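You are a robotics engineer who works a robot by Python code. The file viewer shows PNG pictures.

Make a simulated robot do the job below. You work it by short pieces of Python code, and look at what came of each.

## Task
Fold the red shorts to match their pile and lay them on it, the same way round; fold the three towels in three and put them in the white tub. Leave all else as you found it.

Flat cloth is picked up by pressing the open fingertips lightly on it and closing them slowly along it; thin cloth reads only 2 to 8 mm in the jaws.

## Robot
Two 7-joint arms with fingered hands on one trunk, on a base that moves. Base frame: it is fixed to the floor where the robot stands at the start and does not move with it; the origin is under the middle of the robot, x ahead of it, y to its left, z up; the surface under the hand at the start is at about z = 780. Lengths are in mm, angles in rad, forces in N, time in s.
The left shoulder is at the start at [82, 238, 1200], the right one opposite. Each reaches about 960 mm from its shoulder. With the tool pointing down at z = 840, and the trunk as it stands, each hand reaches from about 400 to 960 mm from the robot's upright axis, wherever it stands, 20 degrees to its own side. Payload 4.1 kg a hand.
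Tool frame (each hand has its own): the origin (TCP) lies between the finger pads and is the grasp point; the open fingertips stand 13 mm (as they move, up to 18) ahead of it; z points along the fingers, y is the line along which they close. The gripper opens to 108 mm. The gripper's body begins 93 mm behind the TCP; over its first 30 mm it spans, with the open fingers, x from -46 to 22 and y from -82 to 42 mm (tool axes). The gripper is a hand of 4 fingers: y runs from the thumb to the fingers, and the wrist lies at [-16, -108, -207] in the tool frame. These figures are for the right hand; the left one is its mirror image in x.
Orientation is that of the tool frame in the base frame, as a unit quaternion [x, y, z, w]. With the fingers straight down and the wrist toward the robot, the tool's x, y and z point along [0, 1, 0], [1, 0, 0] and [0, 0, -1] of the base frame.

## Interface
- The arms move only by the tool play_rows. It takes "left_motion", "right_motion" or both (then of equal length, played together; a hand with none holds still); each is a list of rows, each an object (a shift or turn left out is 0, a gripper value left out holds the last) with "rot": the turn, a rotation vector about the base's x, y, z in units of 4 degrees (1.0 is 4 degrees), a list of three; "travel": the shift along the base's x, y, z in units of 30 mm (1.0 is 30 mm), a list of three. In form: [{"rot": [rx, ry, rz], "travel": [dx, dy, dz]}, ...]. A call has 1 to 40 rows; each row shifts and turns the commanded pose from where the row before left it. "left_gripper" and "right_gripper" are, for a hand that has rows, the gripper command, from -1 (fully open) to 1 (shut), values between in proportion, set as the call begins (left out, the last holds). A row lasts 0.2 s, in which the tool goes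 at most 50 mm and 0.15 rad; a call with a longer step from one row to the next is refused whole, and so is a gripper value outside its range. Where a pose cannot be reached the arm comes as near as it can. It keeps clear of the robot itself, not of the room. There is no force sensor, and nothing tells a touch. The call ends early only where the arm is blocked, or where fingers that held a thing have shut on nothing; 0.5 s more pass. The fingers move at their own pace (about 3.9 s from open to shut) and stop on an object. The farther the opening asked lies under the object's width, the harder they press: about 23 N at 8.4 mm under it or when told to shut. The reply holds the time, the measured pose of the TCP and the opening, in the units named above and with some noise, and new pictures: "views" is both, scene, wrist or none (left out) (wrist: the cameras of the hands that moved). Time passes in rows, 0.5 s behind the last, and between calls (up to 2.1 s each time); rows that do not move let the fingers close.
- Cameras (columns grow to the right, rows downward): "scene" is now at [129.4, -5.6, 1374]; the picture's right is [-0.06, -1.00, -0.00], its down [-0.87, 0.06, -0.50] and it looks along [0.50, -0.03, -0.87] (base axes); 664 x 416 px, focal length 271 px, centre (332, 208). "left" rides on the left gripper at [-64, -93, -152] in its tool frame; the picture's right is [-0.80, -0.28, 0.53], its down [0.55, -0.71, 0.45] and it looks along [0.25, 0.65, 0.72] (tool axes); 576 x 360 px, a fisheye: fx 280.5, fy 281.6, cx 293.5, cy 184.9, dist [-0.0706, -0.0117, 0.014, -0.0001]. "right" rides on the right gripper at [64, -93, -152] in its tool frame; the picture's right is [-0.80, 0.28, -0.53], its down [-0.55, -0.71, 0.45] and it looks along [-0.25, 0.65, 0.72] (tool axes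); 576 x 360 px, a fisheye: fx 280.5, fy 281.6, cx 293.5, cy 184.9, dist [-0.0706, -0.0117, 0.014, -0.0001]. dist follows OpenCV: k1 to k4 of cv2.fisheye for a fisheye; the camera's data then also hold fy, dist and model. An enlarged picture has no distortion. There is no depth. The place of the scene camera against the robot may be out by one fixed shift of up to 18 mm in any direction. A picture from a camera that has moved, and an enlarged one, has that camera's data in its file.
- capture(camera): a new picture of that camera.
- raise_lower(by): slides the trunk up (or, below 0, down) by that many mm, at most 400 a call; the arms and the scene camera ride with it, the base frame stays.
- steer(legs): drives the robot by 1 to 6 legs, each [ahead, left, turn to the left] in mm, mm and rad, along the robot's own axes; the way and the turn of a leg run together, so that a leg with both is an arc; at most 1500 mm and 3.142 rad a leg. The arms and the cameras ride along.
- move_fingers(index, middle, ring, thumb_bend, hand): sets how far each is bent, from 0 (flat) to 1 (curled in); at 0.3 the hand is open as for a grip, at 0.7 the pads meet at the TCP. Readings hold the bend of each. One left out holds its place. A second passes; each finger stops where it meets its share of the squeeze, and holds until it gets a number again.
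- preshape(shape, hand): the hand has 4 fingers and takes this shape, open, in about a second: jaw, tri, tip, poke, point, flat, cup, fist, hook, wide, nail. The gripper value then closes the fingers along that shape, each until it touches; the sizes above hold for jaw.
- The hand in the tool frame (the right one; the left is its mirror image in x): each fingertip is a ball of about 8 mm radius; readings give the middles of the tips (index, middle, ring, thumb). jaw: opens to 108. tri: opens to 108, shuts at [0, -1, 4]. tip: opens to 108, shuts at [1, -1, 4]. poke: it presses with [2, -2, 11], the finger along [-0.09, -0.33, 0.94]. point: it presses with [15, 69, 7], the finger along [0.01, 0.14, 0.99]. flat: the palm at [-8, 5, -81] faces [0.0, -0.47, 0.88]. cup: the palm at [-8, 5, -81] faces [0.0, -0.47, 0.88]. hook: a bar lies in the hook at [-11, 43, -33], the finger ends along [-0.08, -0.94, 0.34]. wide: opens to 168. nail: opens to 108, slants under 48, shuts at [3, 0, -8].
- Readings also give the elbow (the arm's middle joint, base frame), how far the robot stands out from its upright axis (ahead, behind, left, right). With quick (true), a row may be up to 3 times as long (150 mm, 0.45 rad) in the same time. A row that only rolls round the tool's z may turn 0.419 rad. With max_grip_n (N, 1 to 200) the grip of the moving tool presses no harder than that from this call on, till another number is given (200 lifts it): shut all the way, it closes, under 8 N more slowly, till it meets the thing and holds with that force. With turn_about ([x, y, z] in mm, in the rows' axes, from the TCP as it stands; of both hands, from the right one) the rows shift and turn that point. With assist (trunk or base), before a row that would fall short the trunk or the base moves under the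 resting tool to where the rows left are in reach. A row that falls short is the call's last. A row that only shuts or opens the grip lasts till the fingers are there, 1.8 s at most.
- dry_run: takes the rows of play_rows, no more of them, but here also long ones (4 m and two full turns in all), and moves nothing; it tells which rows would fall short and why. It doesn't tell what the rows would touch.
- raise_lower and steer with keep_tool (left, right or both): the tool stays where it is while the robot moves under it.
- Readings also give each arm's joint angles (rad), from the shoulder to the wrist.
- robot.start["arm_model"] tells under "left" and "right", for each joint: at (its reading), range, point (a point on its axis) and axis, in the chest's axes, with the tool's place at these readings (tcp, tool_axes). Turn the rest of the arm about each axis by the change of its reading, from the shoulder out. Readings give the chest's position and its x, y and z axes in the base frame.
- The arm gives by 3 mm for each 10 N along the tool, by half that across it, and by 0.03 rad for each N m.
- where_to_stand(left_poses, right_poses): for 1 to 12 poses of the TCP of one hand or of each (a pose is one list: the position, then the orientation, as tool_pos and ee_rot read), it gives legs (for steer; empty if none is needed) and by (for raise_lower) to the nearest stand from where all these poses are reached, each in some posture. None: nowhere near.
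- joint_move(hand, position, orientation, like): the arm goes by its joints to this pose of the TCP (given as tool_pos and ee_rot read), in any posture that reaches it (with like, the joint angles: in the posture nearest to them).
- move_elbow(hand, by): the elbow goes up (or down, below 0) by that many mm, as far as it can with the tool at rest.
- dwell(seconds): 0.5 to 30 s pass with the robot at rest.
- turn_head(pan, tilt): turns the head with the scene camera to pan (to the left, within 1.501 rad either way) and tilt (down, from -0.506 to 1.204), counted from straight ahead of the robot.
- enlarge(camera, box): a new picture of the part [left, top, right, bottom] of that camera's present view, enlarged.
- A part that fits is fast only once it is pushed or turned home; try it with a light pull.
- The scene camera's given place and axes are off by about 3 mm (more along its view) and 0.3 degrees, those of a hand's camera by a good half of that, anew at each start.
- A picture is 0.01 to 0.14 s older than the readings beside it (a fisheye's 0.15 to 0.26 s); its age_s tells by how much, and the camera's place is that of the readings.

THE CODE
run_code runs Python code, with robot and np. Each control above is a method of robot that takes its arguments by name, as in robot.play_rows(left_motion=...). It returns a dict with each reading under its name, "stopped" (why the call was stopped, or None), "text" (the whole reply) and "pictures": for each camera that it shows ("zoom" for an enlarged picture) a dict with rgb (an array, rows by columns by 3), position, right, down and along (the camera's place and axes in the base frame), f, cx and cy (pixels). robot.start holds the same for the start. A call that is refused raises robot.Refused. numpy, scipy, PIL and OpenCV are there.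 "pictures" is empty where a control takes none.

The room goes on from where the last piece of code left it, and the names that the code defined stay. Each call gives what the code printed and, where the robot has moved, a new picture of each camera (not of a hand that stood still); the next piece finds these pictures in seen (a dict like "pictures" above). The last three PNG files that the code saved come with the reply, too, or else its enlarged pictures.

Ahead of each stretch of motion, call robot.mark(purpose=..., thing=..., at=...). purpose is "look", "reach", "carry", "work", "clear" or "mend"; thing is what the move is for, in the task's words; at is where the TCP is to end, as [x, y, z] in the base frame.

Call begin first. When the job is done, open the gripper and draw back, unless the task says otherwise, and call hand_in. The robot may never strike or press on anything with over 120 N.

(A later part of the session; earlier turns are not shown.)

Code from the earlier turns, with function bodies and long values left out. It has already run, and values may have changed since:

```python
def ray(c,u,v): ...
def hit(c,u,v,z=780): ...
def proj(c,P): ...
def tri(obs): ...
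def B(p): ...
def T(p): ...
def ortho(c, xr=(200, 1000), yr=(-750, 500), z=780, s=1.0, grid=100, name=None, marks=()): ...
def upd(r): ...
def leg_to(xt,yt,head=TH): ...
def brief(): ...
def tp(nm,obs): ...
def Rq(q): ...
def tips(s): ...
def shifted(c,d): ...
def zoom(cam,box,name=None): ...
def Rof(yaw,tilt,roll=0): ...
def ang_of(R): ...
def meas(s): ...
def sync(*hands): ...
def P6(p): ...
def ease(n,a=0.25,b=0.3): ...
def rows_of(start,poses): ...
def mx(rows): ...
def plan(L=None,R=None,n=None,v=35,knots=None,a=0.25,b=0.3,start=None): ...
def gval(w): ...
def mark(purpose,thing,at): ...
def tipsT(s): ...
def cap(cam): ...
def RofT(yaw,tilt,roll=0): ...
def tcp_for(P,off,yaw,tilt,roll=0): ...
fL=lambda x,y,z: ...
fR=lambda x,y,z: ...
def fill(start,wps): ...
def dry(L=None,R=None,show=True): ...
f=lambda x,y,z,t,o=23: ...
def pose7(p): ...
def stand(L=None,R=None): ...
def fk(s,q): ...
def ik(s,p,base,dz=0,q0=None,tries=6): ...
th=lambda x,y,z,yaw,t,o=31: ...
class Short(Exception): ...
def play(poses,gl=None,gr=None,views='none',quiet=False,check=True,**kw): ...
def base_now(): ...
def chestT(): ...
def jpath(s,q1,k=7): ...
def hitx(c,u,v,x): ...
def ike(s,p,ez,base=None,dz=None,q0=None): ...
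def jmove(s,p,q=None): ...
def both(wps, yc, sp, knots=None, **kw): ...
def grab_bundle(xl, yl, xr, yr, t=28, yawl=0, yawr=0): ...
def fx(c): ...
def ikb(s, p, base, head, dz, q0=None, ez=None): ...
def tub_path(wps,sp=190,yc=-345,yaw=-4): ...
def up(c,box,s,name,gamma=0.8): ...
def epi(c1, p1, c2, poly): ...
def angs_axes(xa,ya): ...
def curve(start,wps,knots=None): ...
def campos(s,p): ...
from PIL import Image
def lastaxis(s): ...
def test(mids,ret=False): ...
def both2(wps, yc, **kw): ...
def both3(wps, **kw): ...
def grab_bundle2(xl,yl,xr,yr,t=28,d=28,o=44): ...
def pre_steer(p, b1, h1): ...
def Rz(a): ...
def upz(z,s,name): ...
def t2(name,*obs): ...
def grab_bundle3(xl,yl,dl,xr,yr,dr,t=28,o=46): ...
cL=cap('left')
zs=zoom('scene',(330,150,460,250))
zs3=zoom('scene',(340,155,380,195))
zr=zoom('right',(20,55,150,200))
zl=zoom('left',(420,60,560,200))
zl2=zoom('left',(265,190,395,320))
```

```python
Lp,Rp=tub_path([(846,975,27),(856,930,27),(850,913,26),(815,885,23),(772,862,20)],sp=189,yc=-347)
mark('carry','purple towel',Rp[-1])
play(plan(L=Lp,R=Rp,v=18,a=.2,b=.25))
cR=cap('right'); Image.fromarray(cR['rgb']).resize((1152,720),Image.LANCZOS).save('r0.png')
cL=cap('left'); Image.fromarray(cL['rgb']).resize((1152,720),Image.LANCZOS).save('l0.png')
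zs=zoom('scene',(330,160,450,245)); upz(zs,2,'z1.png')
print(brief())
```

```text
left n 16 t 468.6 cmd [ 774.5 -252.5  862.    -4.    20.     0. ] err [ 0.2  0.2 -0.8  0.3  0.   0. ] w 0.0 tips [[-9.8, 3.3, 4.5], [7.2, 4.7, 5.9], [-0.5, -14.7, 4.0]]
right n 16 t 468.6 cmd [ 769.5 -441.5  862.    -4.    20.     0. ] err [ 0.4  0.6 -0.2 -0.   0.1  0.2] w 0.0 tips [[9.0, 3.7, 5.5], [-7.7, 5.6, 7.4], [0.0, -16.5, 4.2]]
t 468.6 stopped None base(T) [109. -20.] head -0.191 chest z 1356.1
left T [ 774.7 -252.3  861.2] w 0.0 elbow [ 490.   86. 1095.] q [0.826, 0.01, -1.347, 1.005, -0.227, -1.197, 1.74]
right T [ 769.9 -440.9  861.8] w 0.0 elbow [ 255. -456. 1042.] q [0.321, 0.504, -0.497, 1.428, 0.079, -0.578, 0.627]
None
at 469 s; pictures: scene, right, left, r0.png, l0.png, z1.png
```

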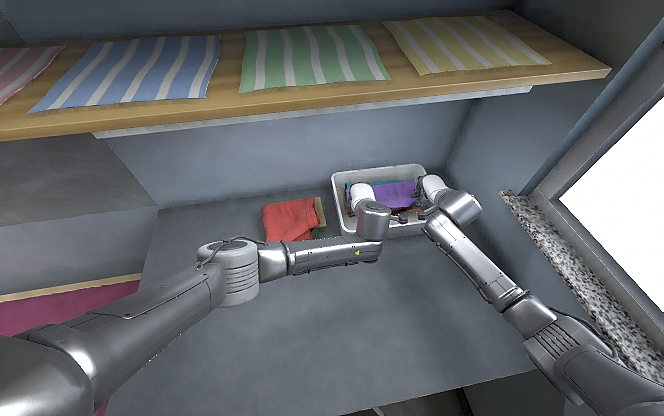

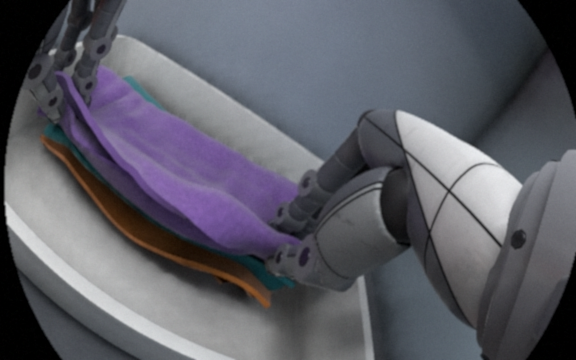

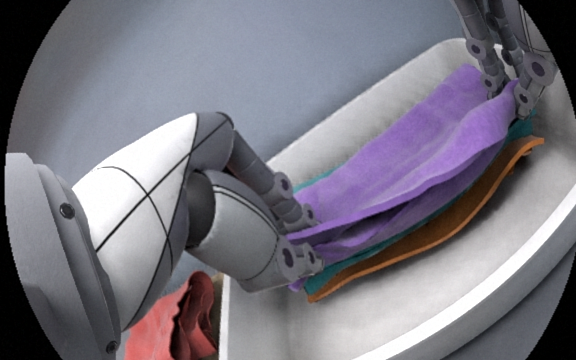

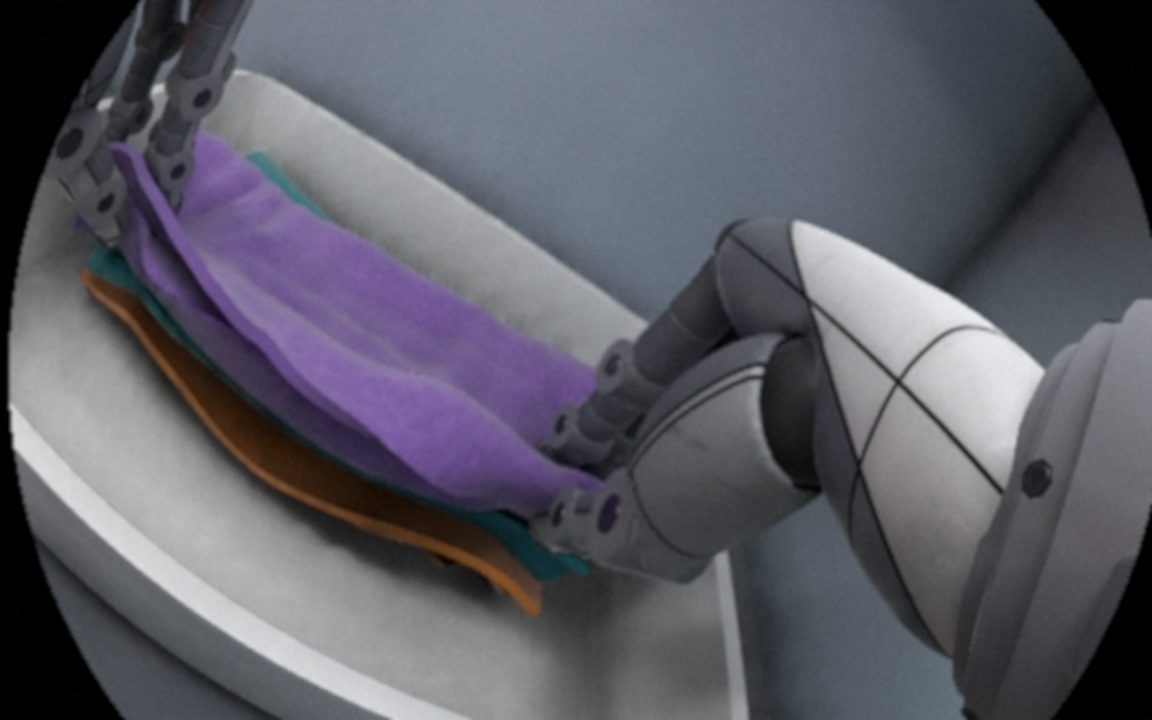

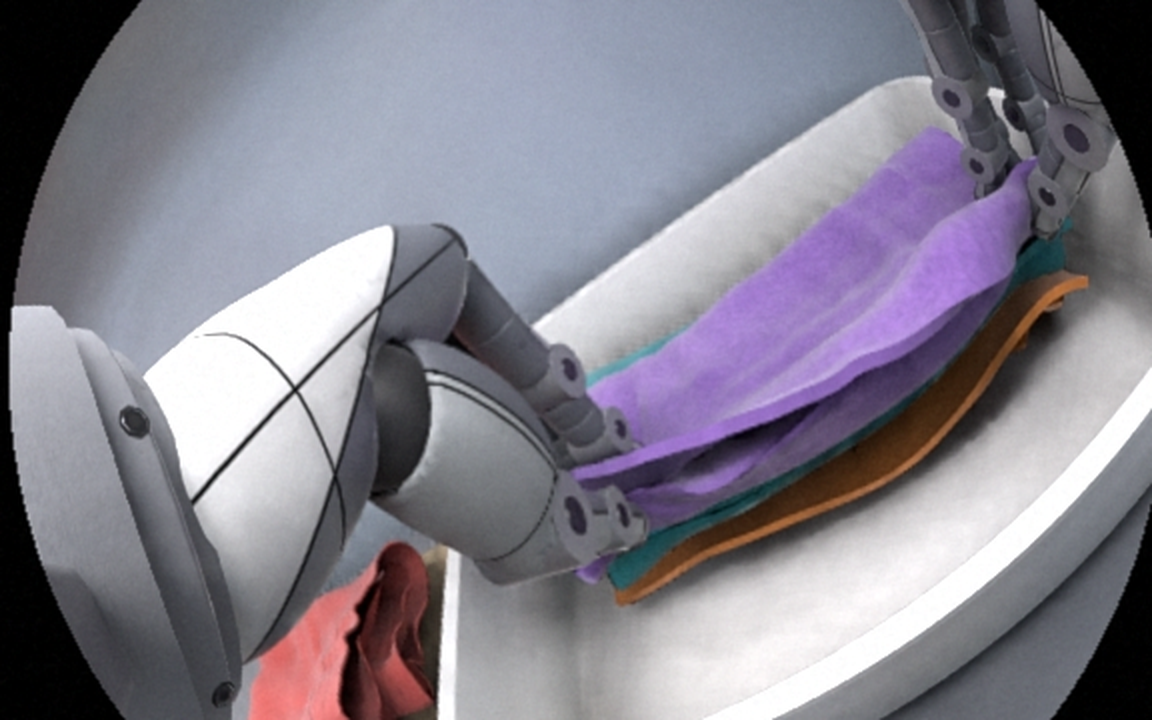

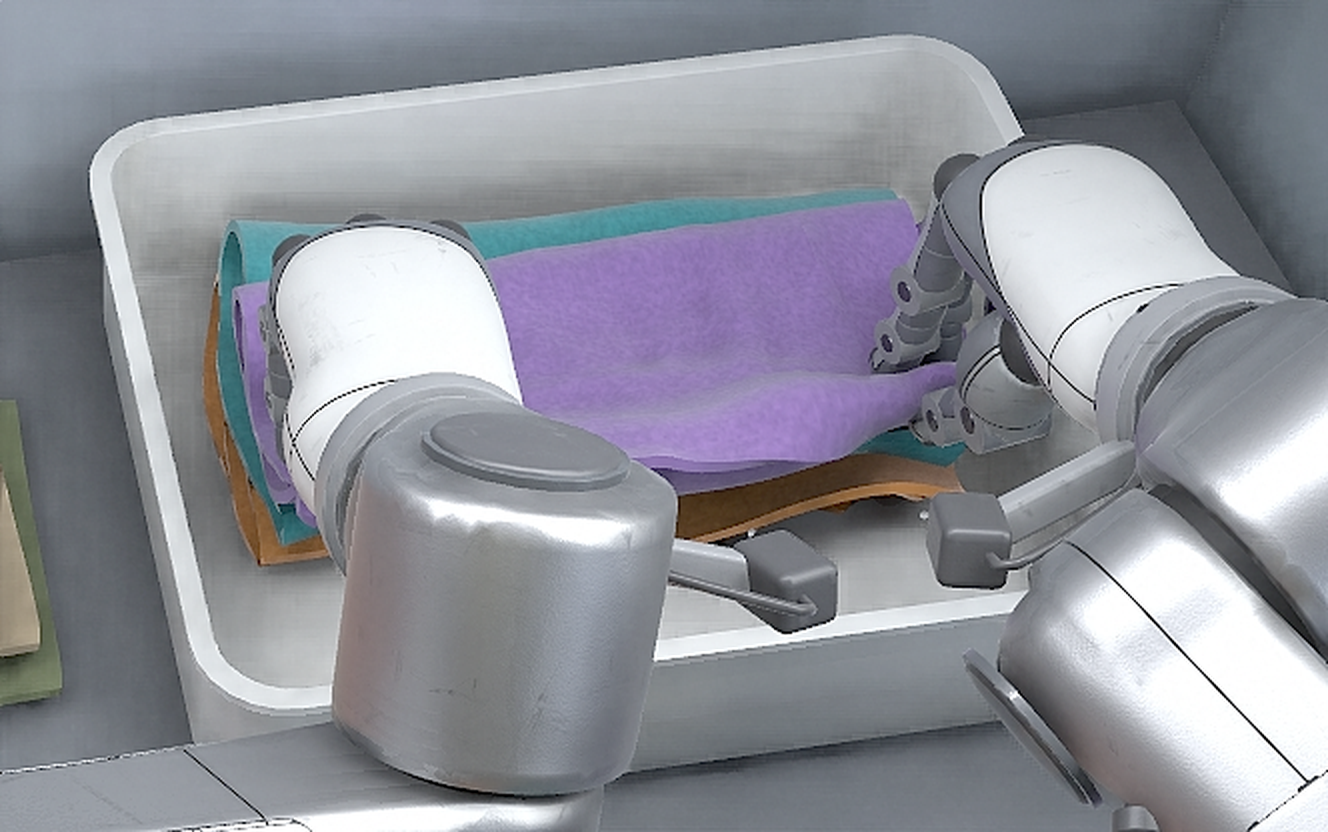

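```python
play(plan(L=[(772,-252.5,864,-4,20,0)],R=[(757,-441.5,864,-4,20,0)],n=3))
mark('clear','purple towel',(745,-442,900))
play(plan(L=[(764,-252.5,870,-4,14,0)],R=[(750,-441.5,870,-4,14,0)],n=7),gl=44,gr=44)
cR=cap('right'); Image.fromarray(cR['rgb']).resize((1152,720),Image.LANCZOS).save('r0.png')
cL=cap('left'); Image.fromarray(cL['rgb']).resize((1152,720),Image.LANCZOS).save('l0.png')
zs=zoom('scene',(330,160,450,245)); upz(zs,2,'z1.png')
```

```text
left n 3 t 469.8 cmd [ 772.  -252.5  864.    -4.    20.     0. ] err [ 0.2  0.3 -0.7  0.3  0.   0. ] w 0.0 tips [[-9.8, 3.3, 4.5], [7.2, 4.7, 5.9], [-0.5, -14.7, 4.0]]
right n 3 t 469.8 cmd [ 757.  -441.5  864.    -4.    20.    -0. ] err [ 0.4  0.9 -0.2  0.   0.2  0.1] w 0.0 tips [[9.0, 3.7, 5.5], [-7.7, 5.6, 7.4], [0.0, -16.5, 4.2]]
left n 7 t 471.7 cmd [ 764.  -252.5  870.    -4.    14.    -0. ] err [-0.1 -0.4 -0.3  0.1  0.3  0.1] w 44.8 tips [[-9.2, 30.2, 4.5], [8.6, 29.1, 4.6], [2.4, -29.9, 3.3]]
right n 7 t 471.7 cmd [ 750.  -441.5  870.    -4.    14.    -0. ] err [ 0.2  0.4 -0.3  0.   0.3  0.2] w 45.2 tips [[8.1, 30.2, 4.1], [-10.5, 30.5, 5.5], [-3.2, -29.9, 3.0]]
at 472 s; pictures: scene, right, left, r0.png, l0.png, z1.png
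```

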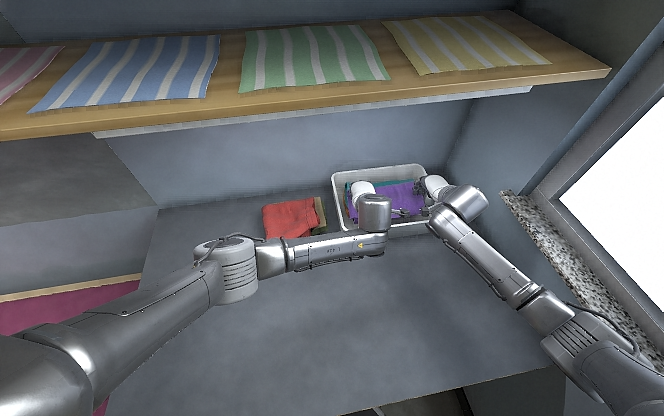

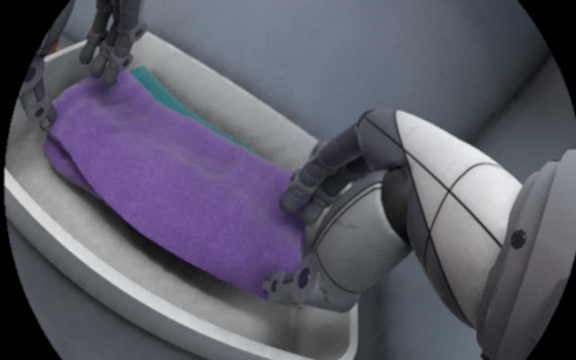

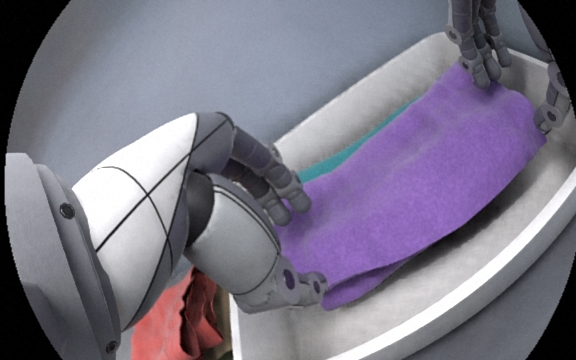

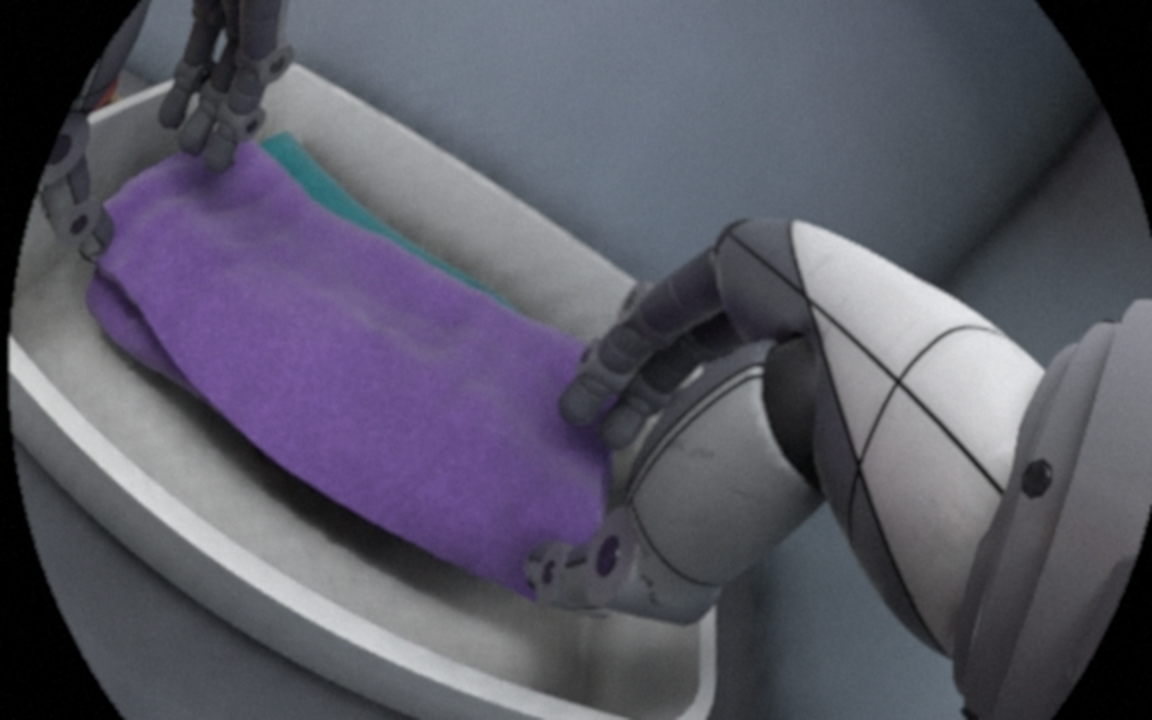

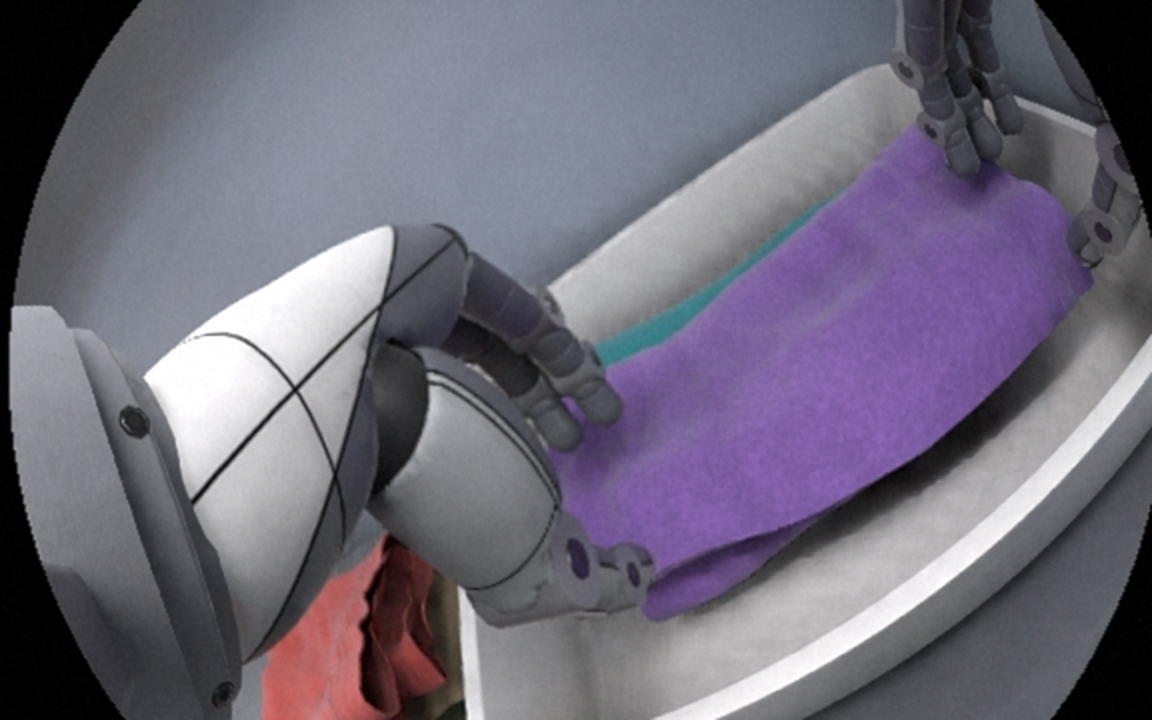

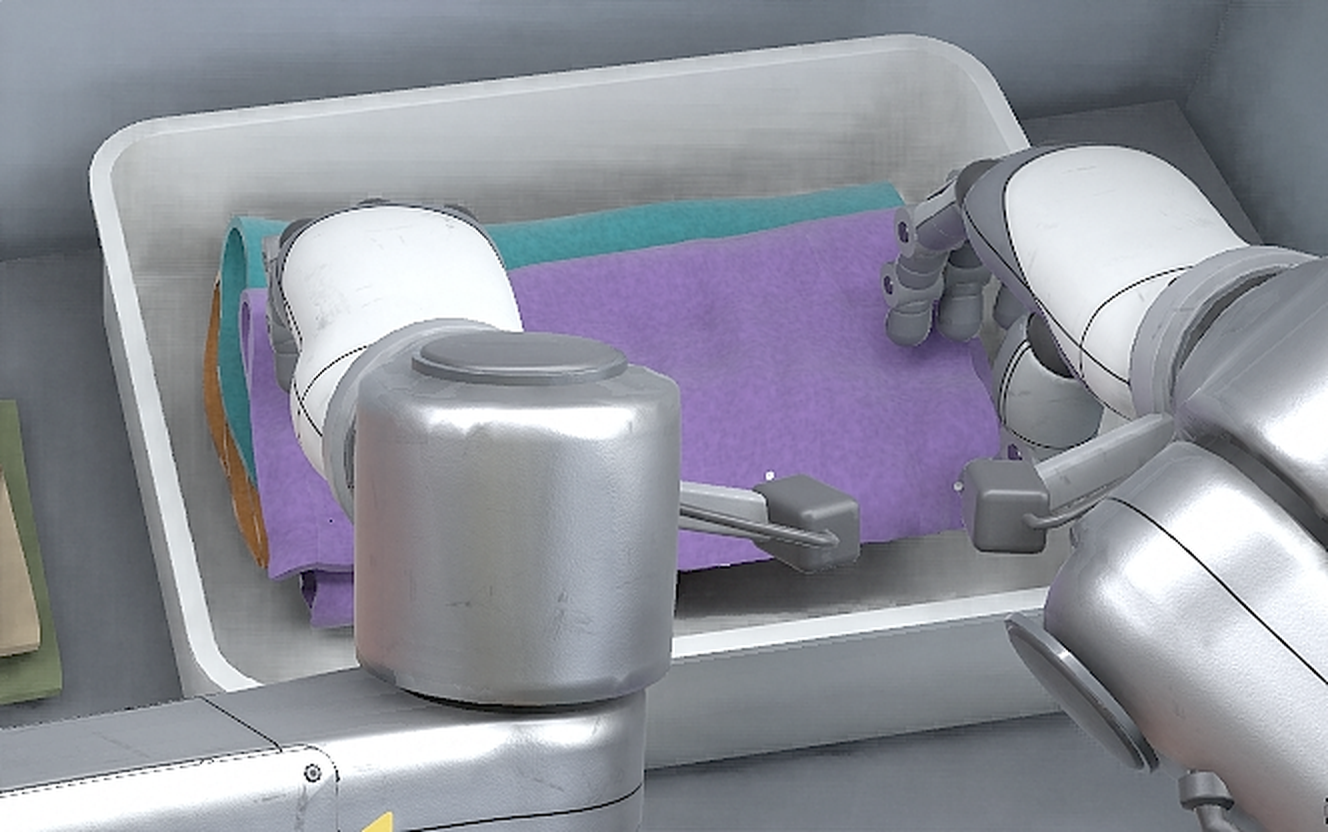

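```python
mark('clear','purple towel',(735,-442,950))
play(plan(L=[(758,-252.5,905,-4,14,0),(742,-252.5,950,-4,14,0)],R=[(746,-441.5,905,-4,14,0),(735,-441.5,950,-4,14,0)],v=20))
print(brief())
cR=cap('right'); zr=zoom('right',(5,90,320,360)); upz(zr,2,'z1.png')
cL=cap('left'); zl=zoom('left',(270,60,576,360)); upz(zl,2,'z2.png')
zs=zoom('scene',(330,160,450,245)); upz(zs,2,'z3.png')
```

```text
left n 6 t 473.5 cmd [ 742.  -252.5  950.    -4.    14.     0. ] err [ 0.9  0.  -0.7  0.2  0.3  0.1] w 44.8 tips [[-9.2, 30.2, 4.5], [8.6, 29.1, 4.6], [2.4, -29.9, 3.3]]
right n 6 t 473.5 cmd [ 735.  -441.5  950.    -4.    14.     0. ] err [-0.1 -0.2 -0.5 -0.   0.   0. ] w 45.2 tips [[8.1, 30.2, 4.1], [-10.5, 30.5, 5.5], [-3.2, -29.9, 3.0]]
t 473.5 stopped None base(T) [109. -20.] head -0.191 chest z 1356.2
left T [ 742.9 -252.5  949.3] w 44.8 elbow [ 509.  104. 1107.] q [0.853, 0.073, -1.22, 1.363, -0.086, -1.473, 1.534]
right T [ 734.9 -441.7  949.5] w 45.2 elbow [ 246. -513. 1080.] q [0.342, 0.684, -0.517, 1.768, 0.267, -0.927, 0.654]
None
at 473 s; pictures: scene, right, left, z1.png, z2.png, z3.png
```

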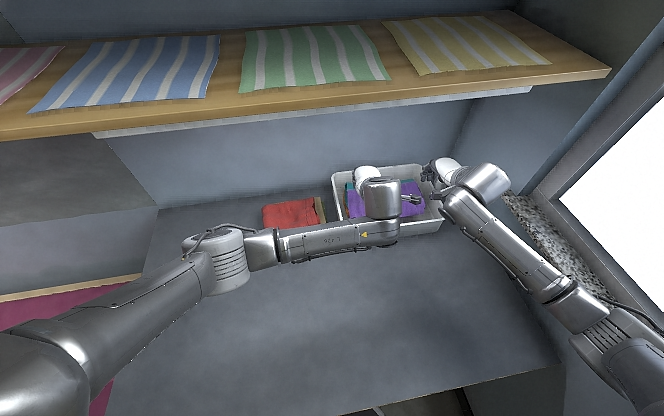

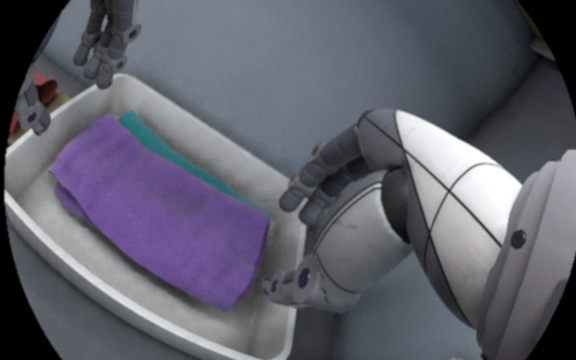

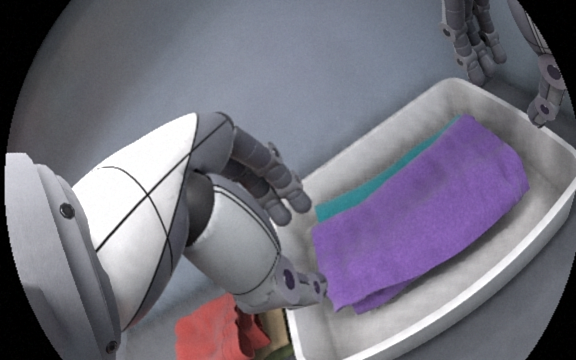

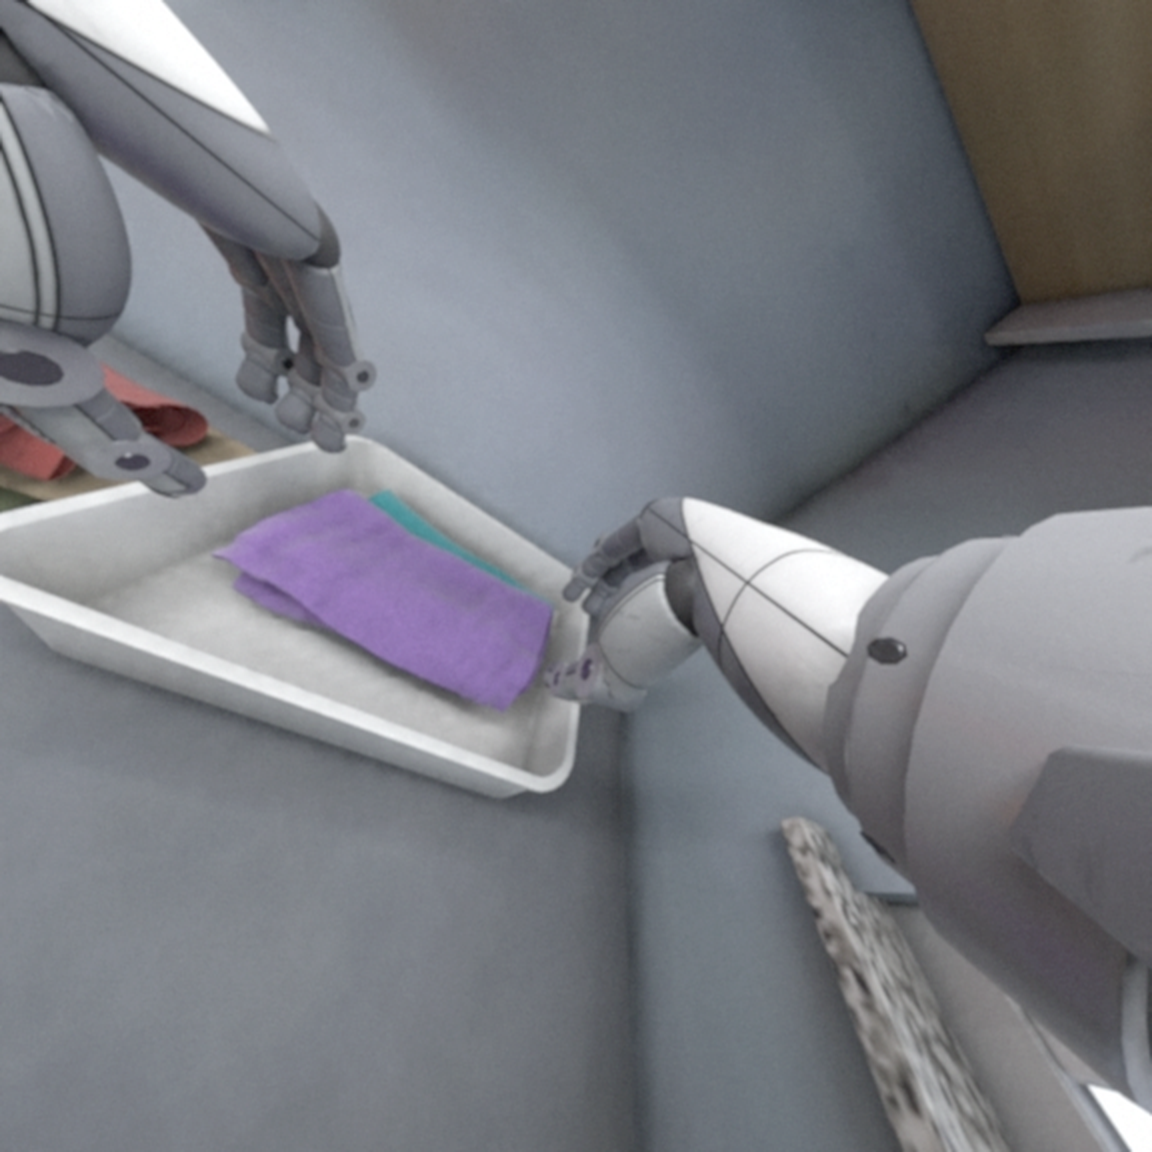

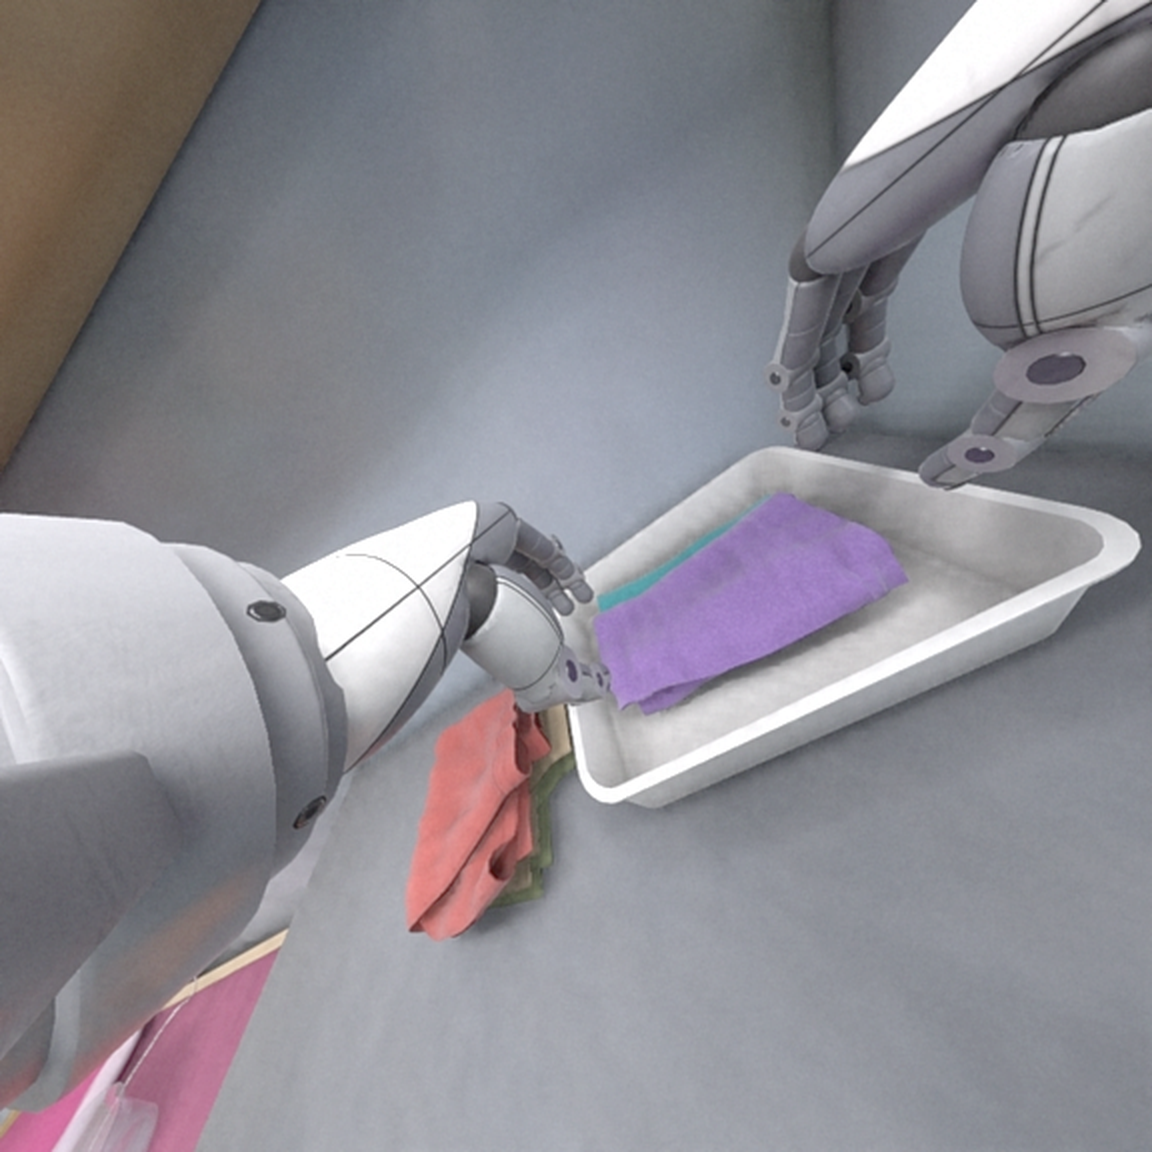

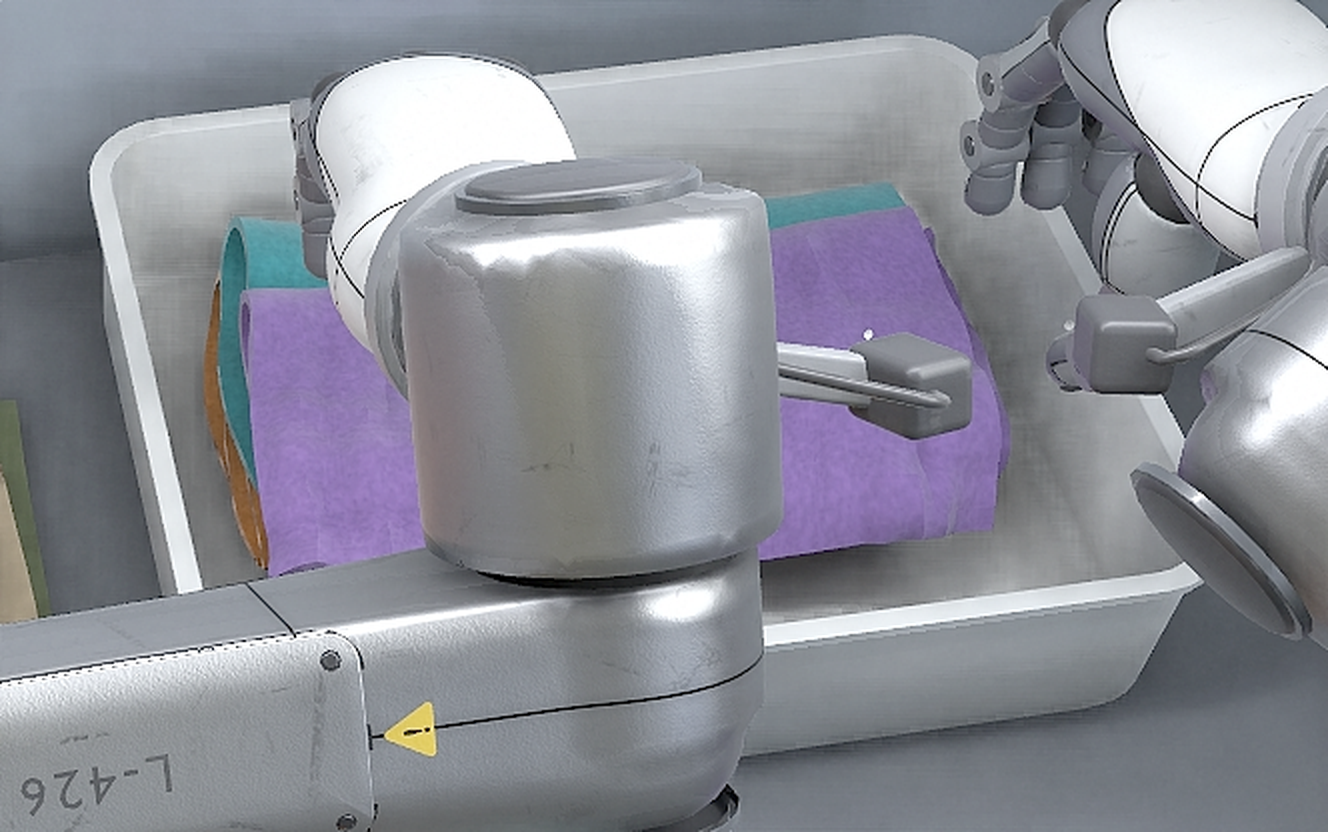

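```python
t2('NL hem',(zr,215,556),(zl,620,708))
t2('NL fold',(zr,234,586),(zl,645,714))
t2('NR hem',(zr,503,710),(zl,907,579))
t2('FL',(zr,345,490),(zl,594,620))
t2('FR',(zr,552,605),(zl,785,493))
za=zoom('left',(160,270,300,360)); upz(za,2,'z1.png')
zb=zoom('scene',(250,185,340,240)); upz(zb,2,'z2.png')
zc=zoom('right',(35,100,135,230)); upz(zc,2,'z3.png')
```

```text
NL hem [ 744.5 -217.9  836.7] [0.1 0.1]
NL fold [ 737.1 -233.5  821.2] [0.9 0.9]
NR hem [ 716.4 -447.8  842.3] [0.9 0.9]
FL [ 833.9 -234.5  865.3] [0.9 0.9]
FR [ 813.7 -452.   882.4] [3.9 3.9]
at 473 s; pictures: z1.png, z2.png, z3.png
```

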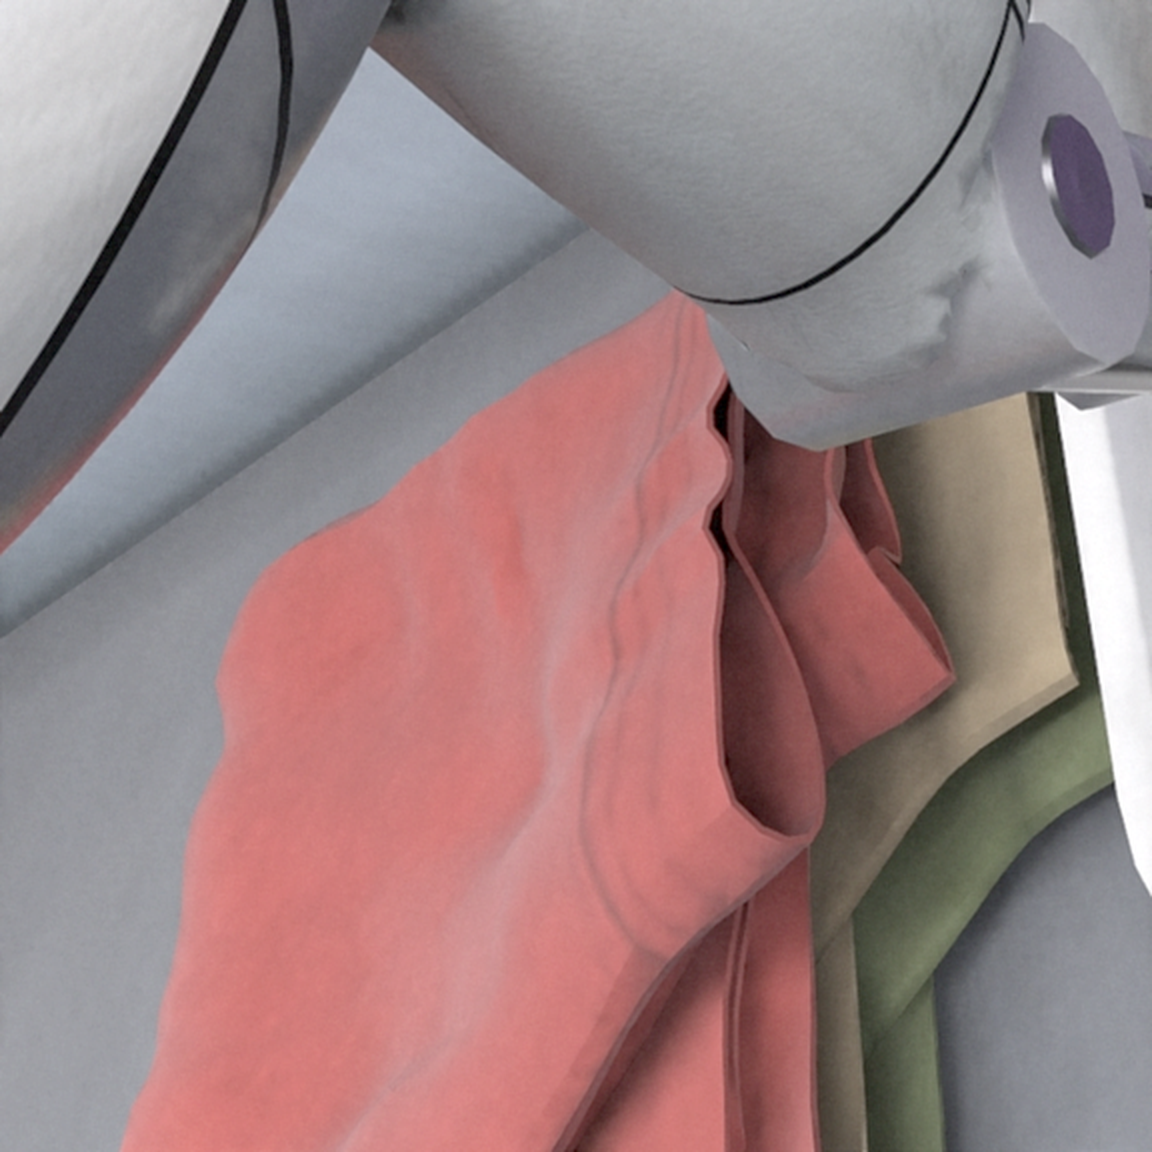

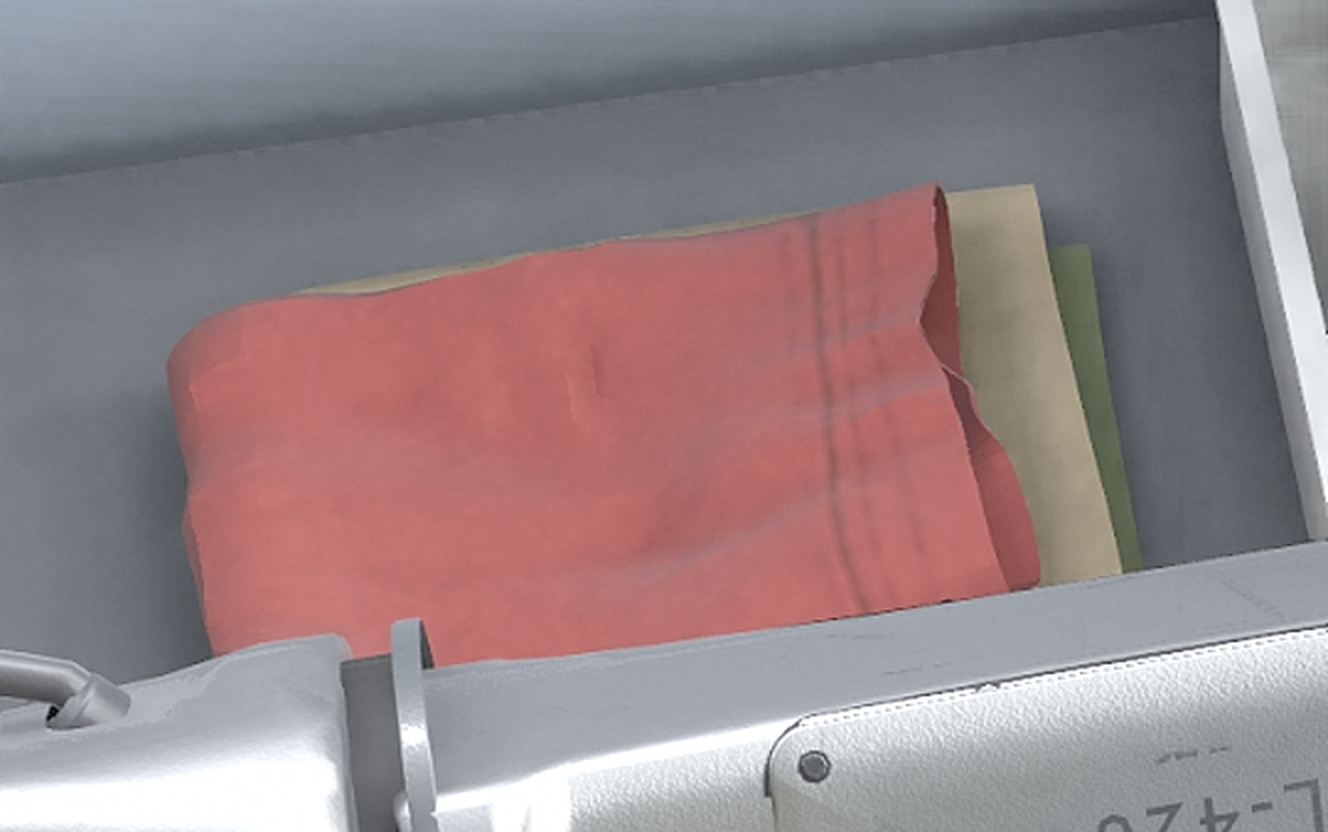

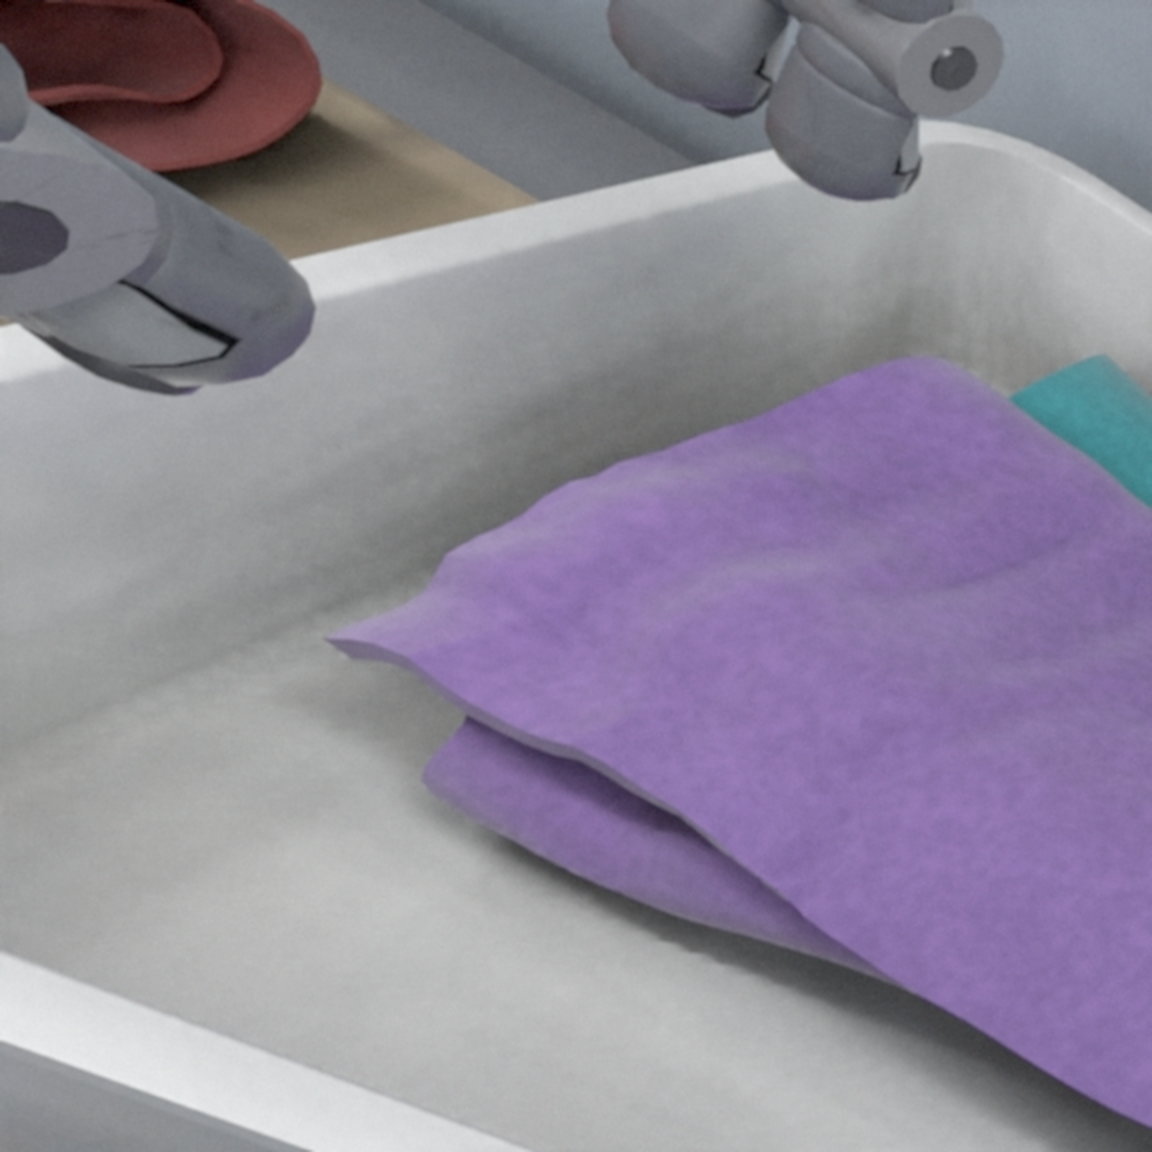

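```python
mark('clear','purple towel',(440,-300,980))
r=upd(robot.steer(legs=[[float(x) for x in leg_to(-108,-22)]])); sync(); print(r['stopped'])
play(plan(L=[(410,60,980,0,14,0)],R=[(430,-270,980,0,14,0)],v=30),gl=60,gr=60)
print(brief())
c=cap('scene'); Image.fromarray(c['rgb']).resize((1328,832),Image.LANCZOS).save('s.png')
zs=zoom('scene',(290,120,480,225)); upz(zs,2,'z1.png')
cL=cap('left'); Image.fromarray(cL['rgb']).resize((1152,720),Image.LANCZOS).save('l.png')
```

```text
None
left n 11 t 479.0 cmd [410.  60. 980.  -0.  14.   0.] err [-0.6  0.6  1.1 -0.1  0.1 -0. ] w 60.0 tips [[-9.2, 38.2, 4.9], [8.5, 37.8, 4.0], [3.9, -37.9, 3.2]]
right n 11 t 479.0 cmd [ 430. -270.  980.   -0.   14.    0.] err [-0.1  0.4  0.7 -0.   0.   0. ] w 59.2 tips [[8.0, 38.6, 3.6], [-10.4, 36.8, 5.3], [-3.4, -38.3, 3.1]]
t 479.0 stopped None base(T) [-108.  -28.] head 0.017 chest z 1356.3
left T [409.4  60.6 981.1] w 60.0 elbow [ 169.  396. 1084.] q [0.536, 0.609, -1.236, 2.211, -0.195, -1.606, 1.419]
right T [ 429.9 -269.6  980.7] w 59.2 elbow [  16. -472. 1039.] q [0.052, 0.627, -0.539, 2.264, -0.066, -1.278, 0.838]
None
at 479 s; pictures: scene, right, left, s.png, z1.png, l.png
```

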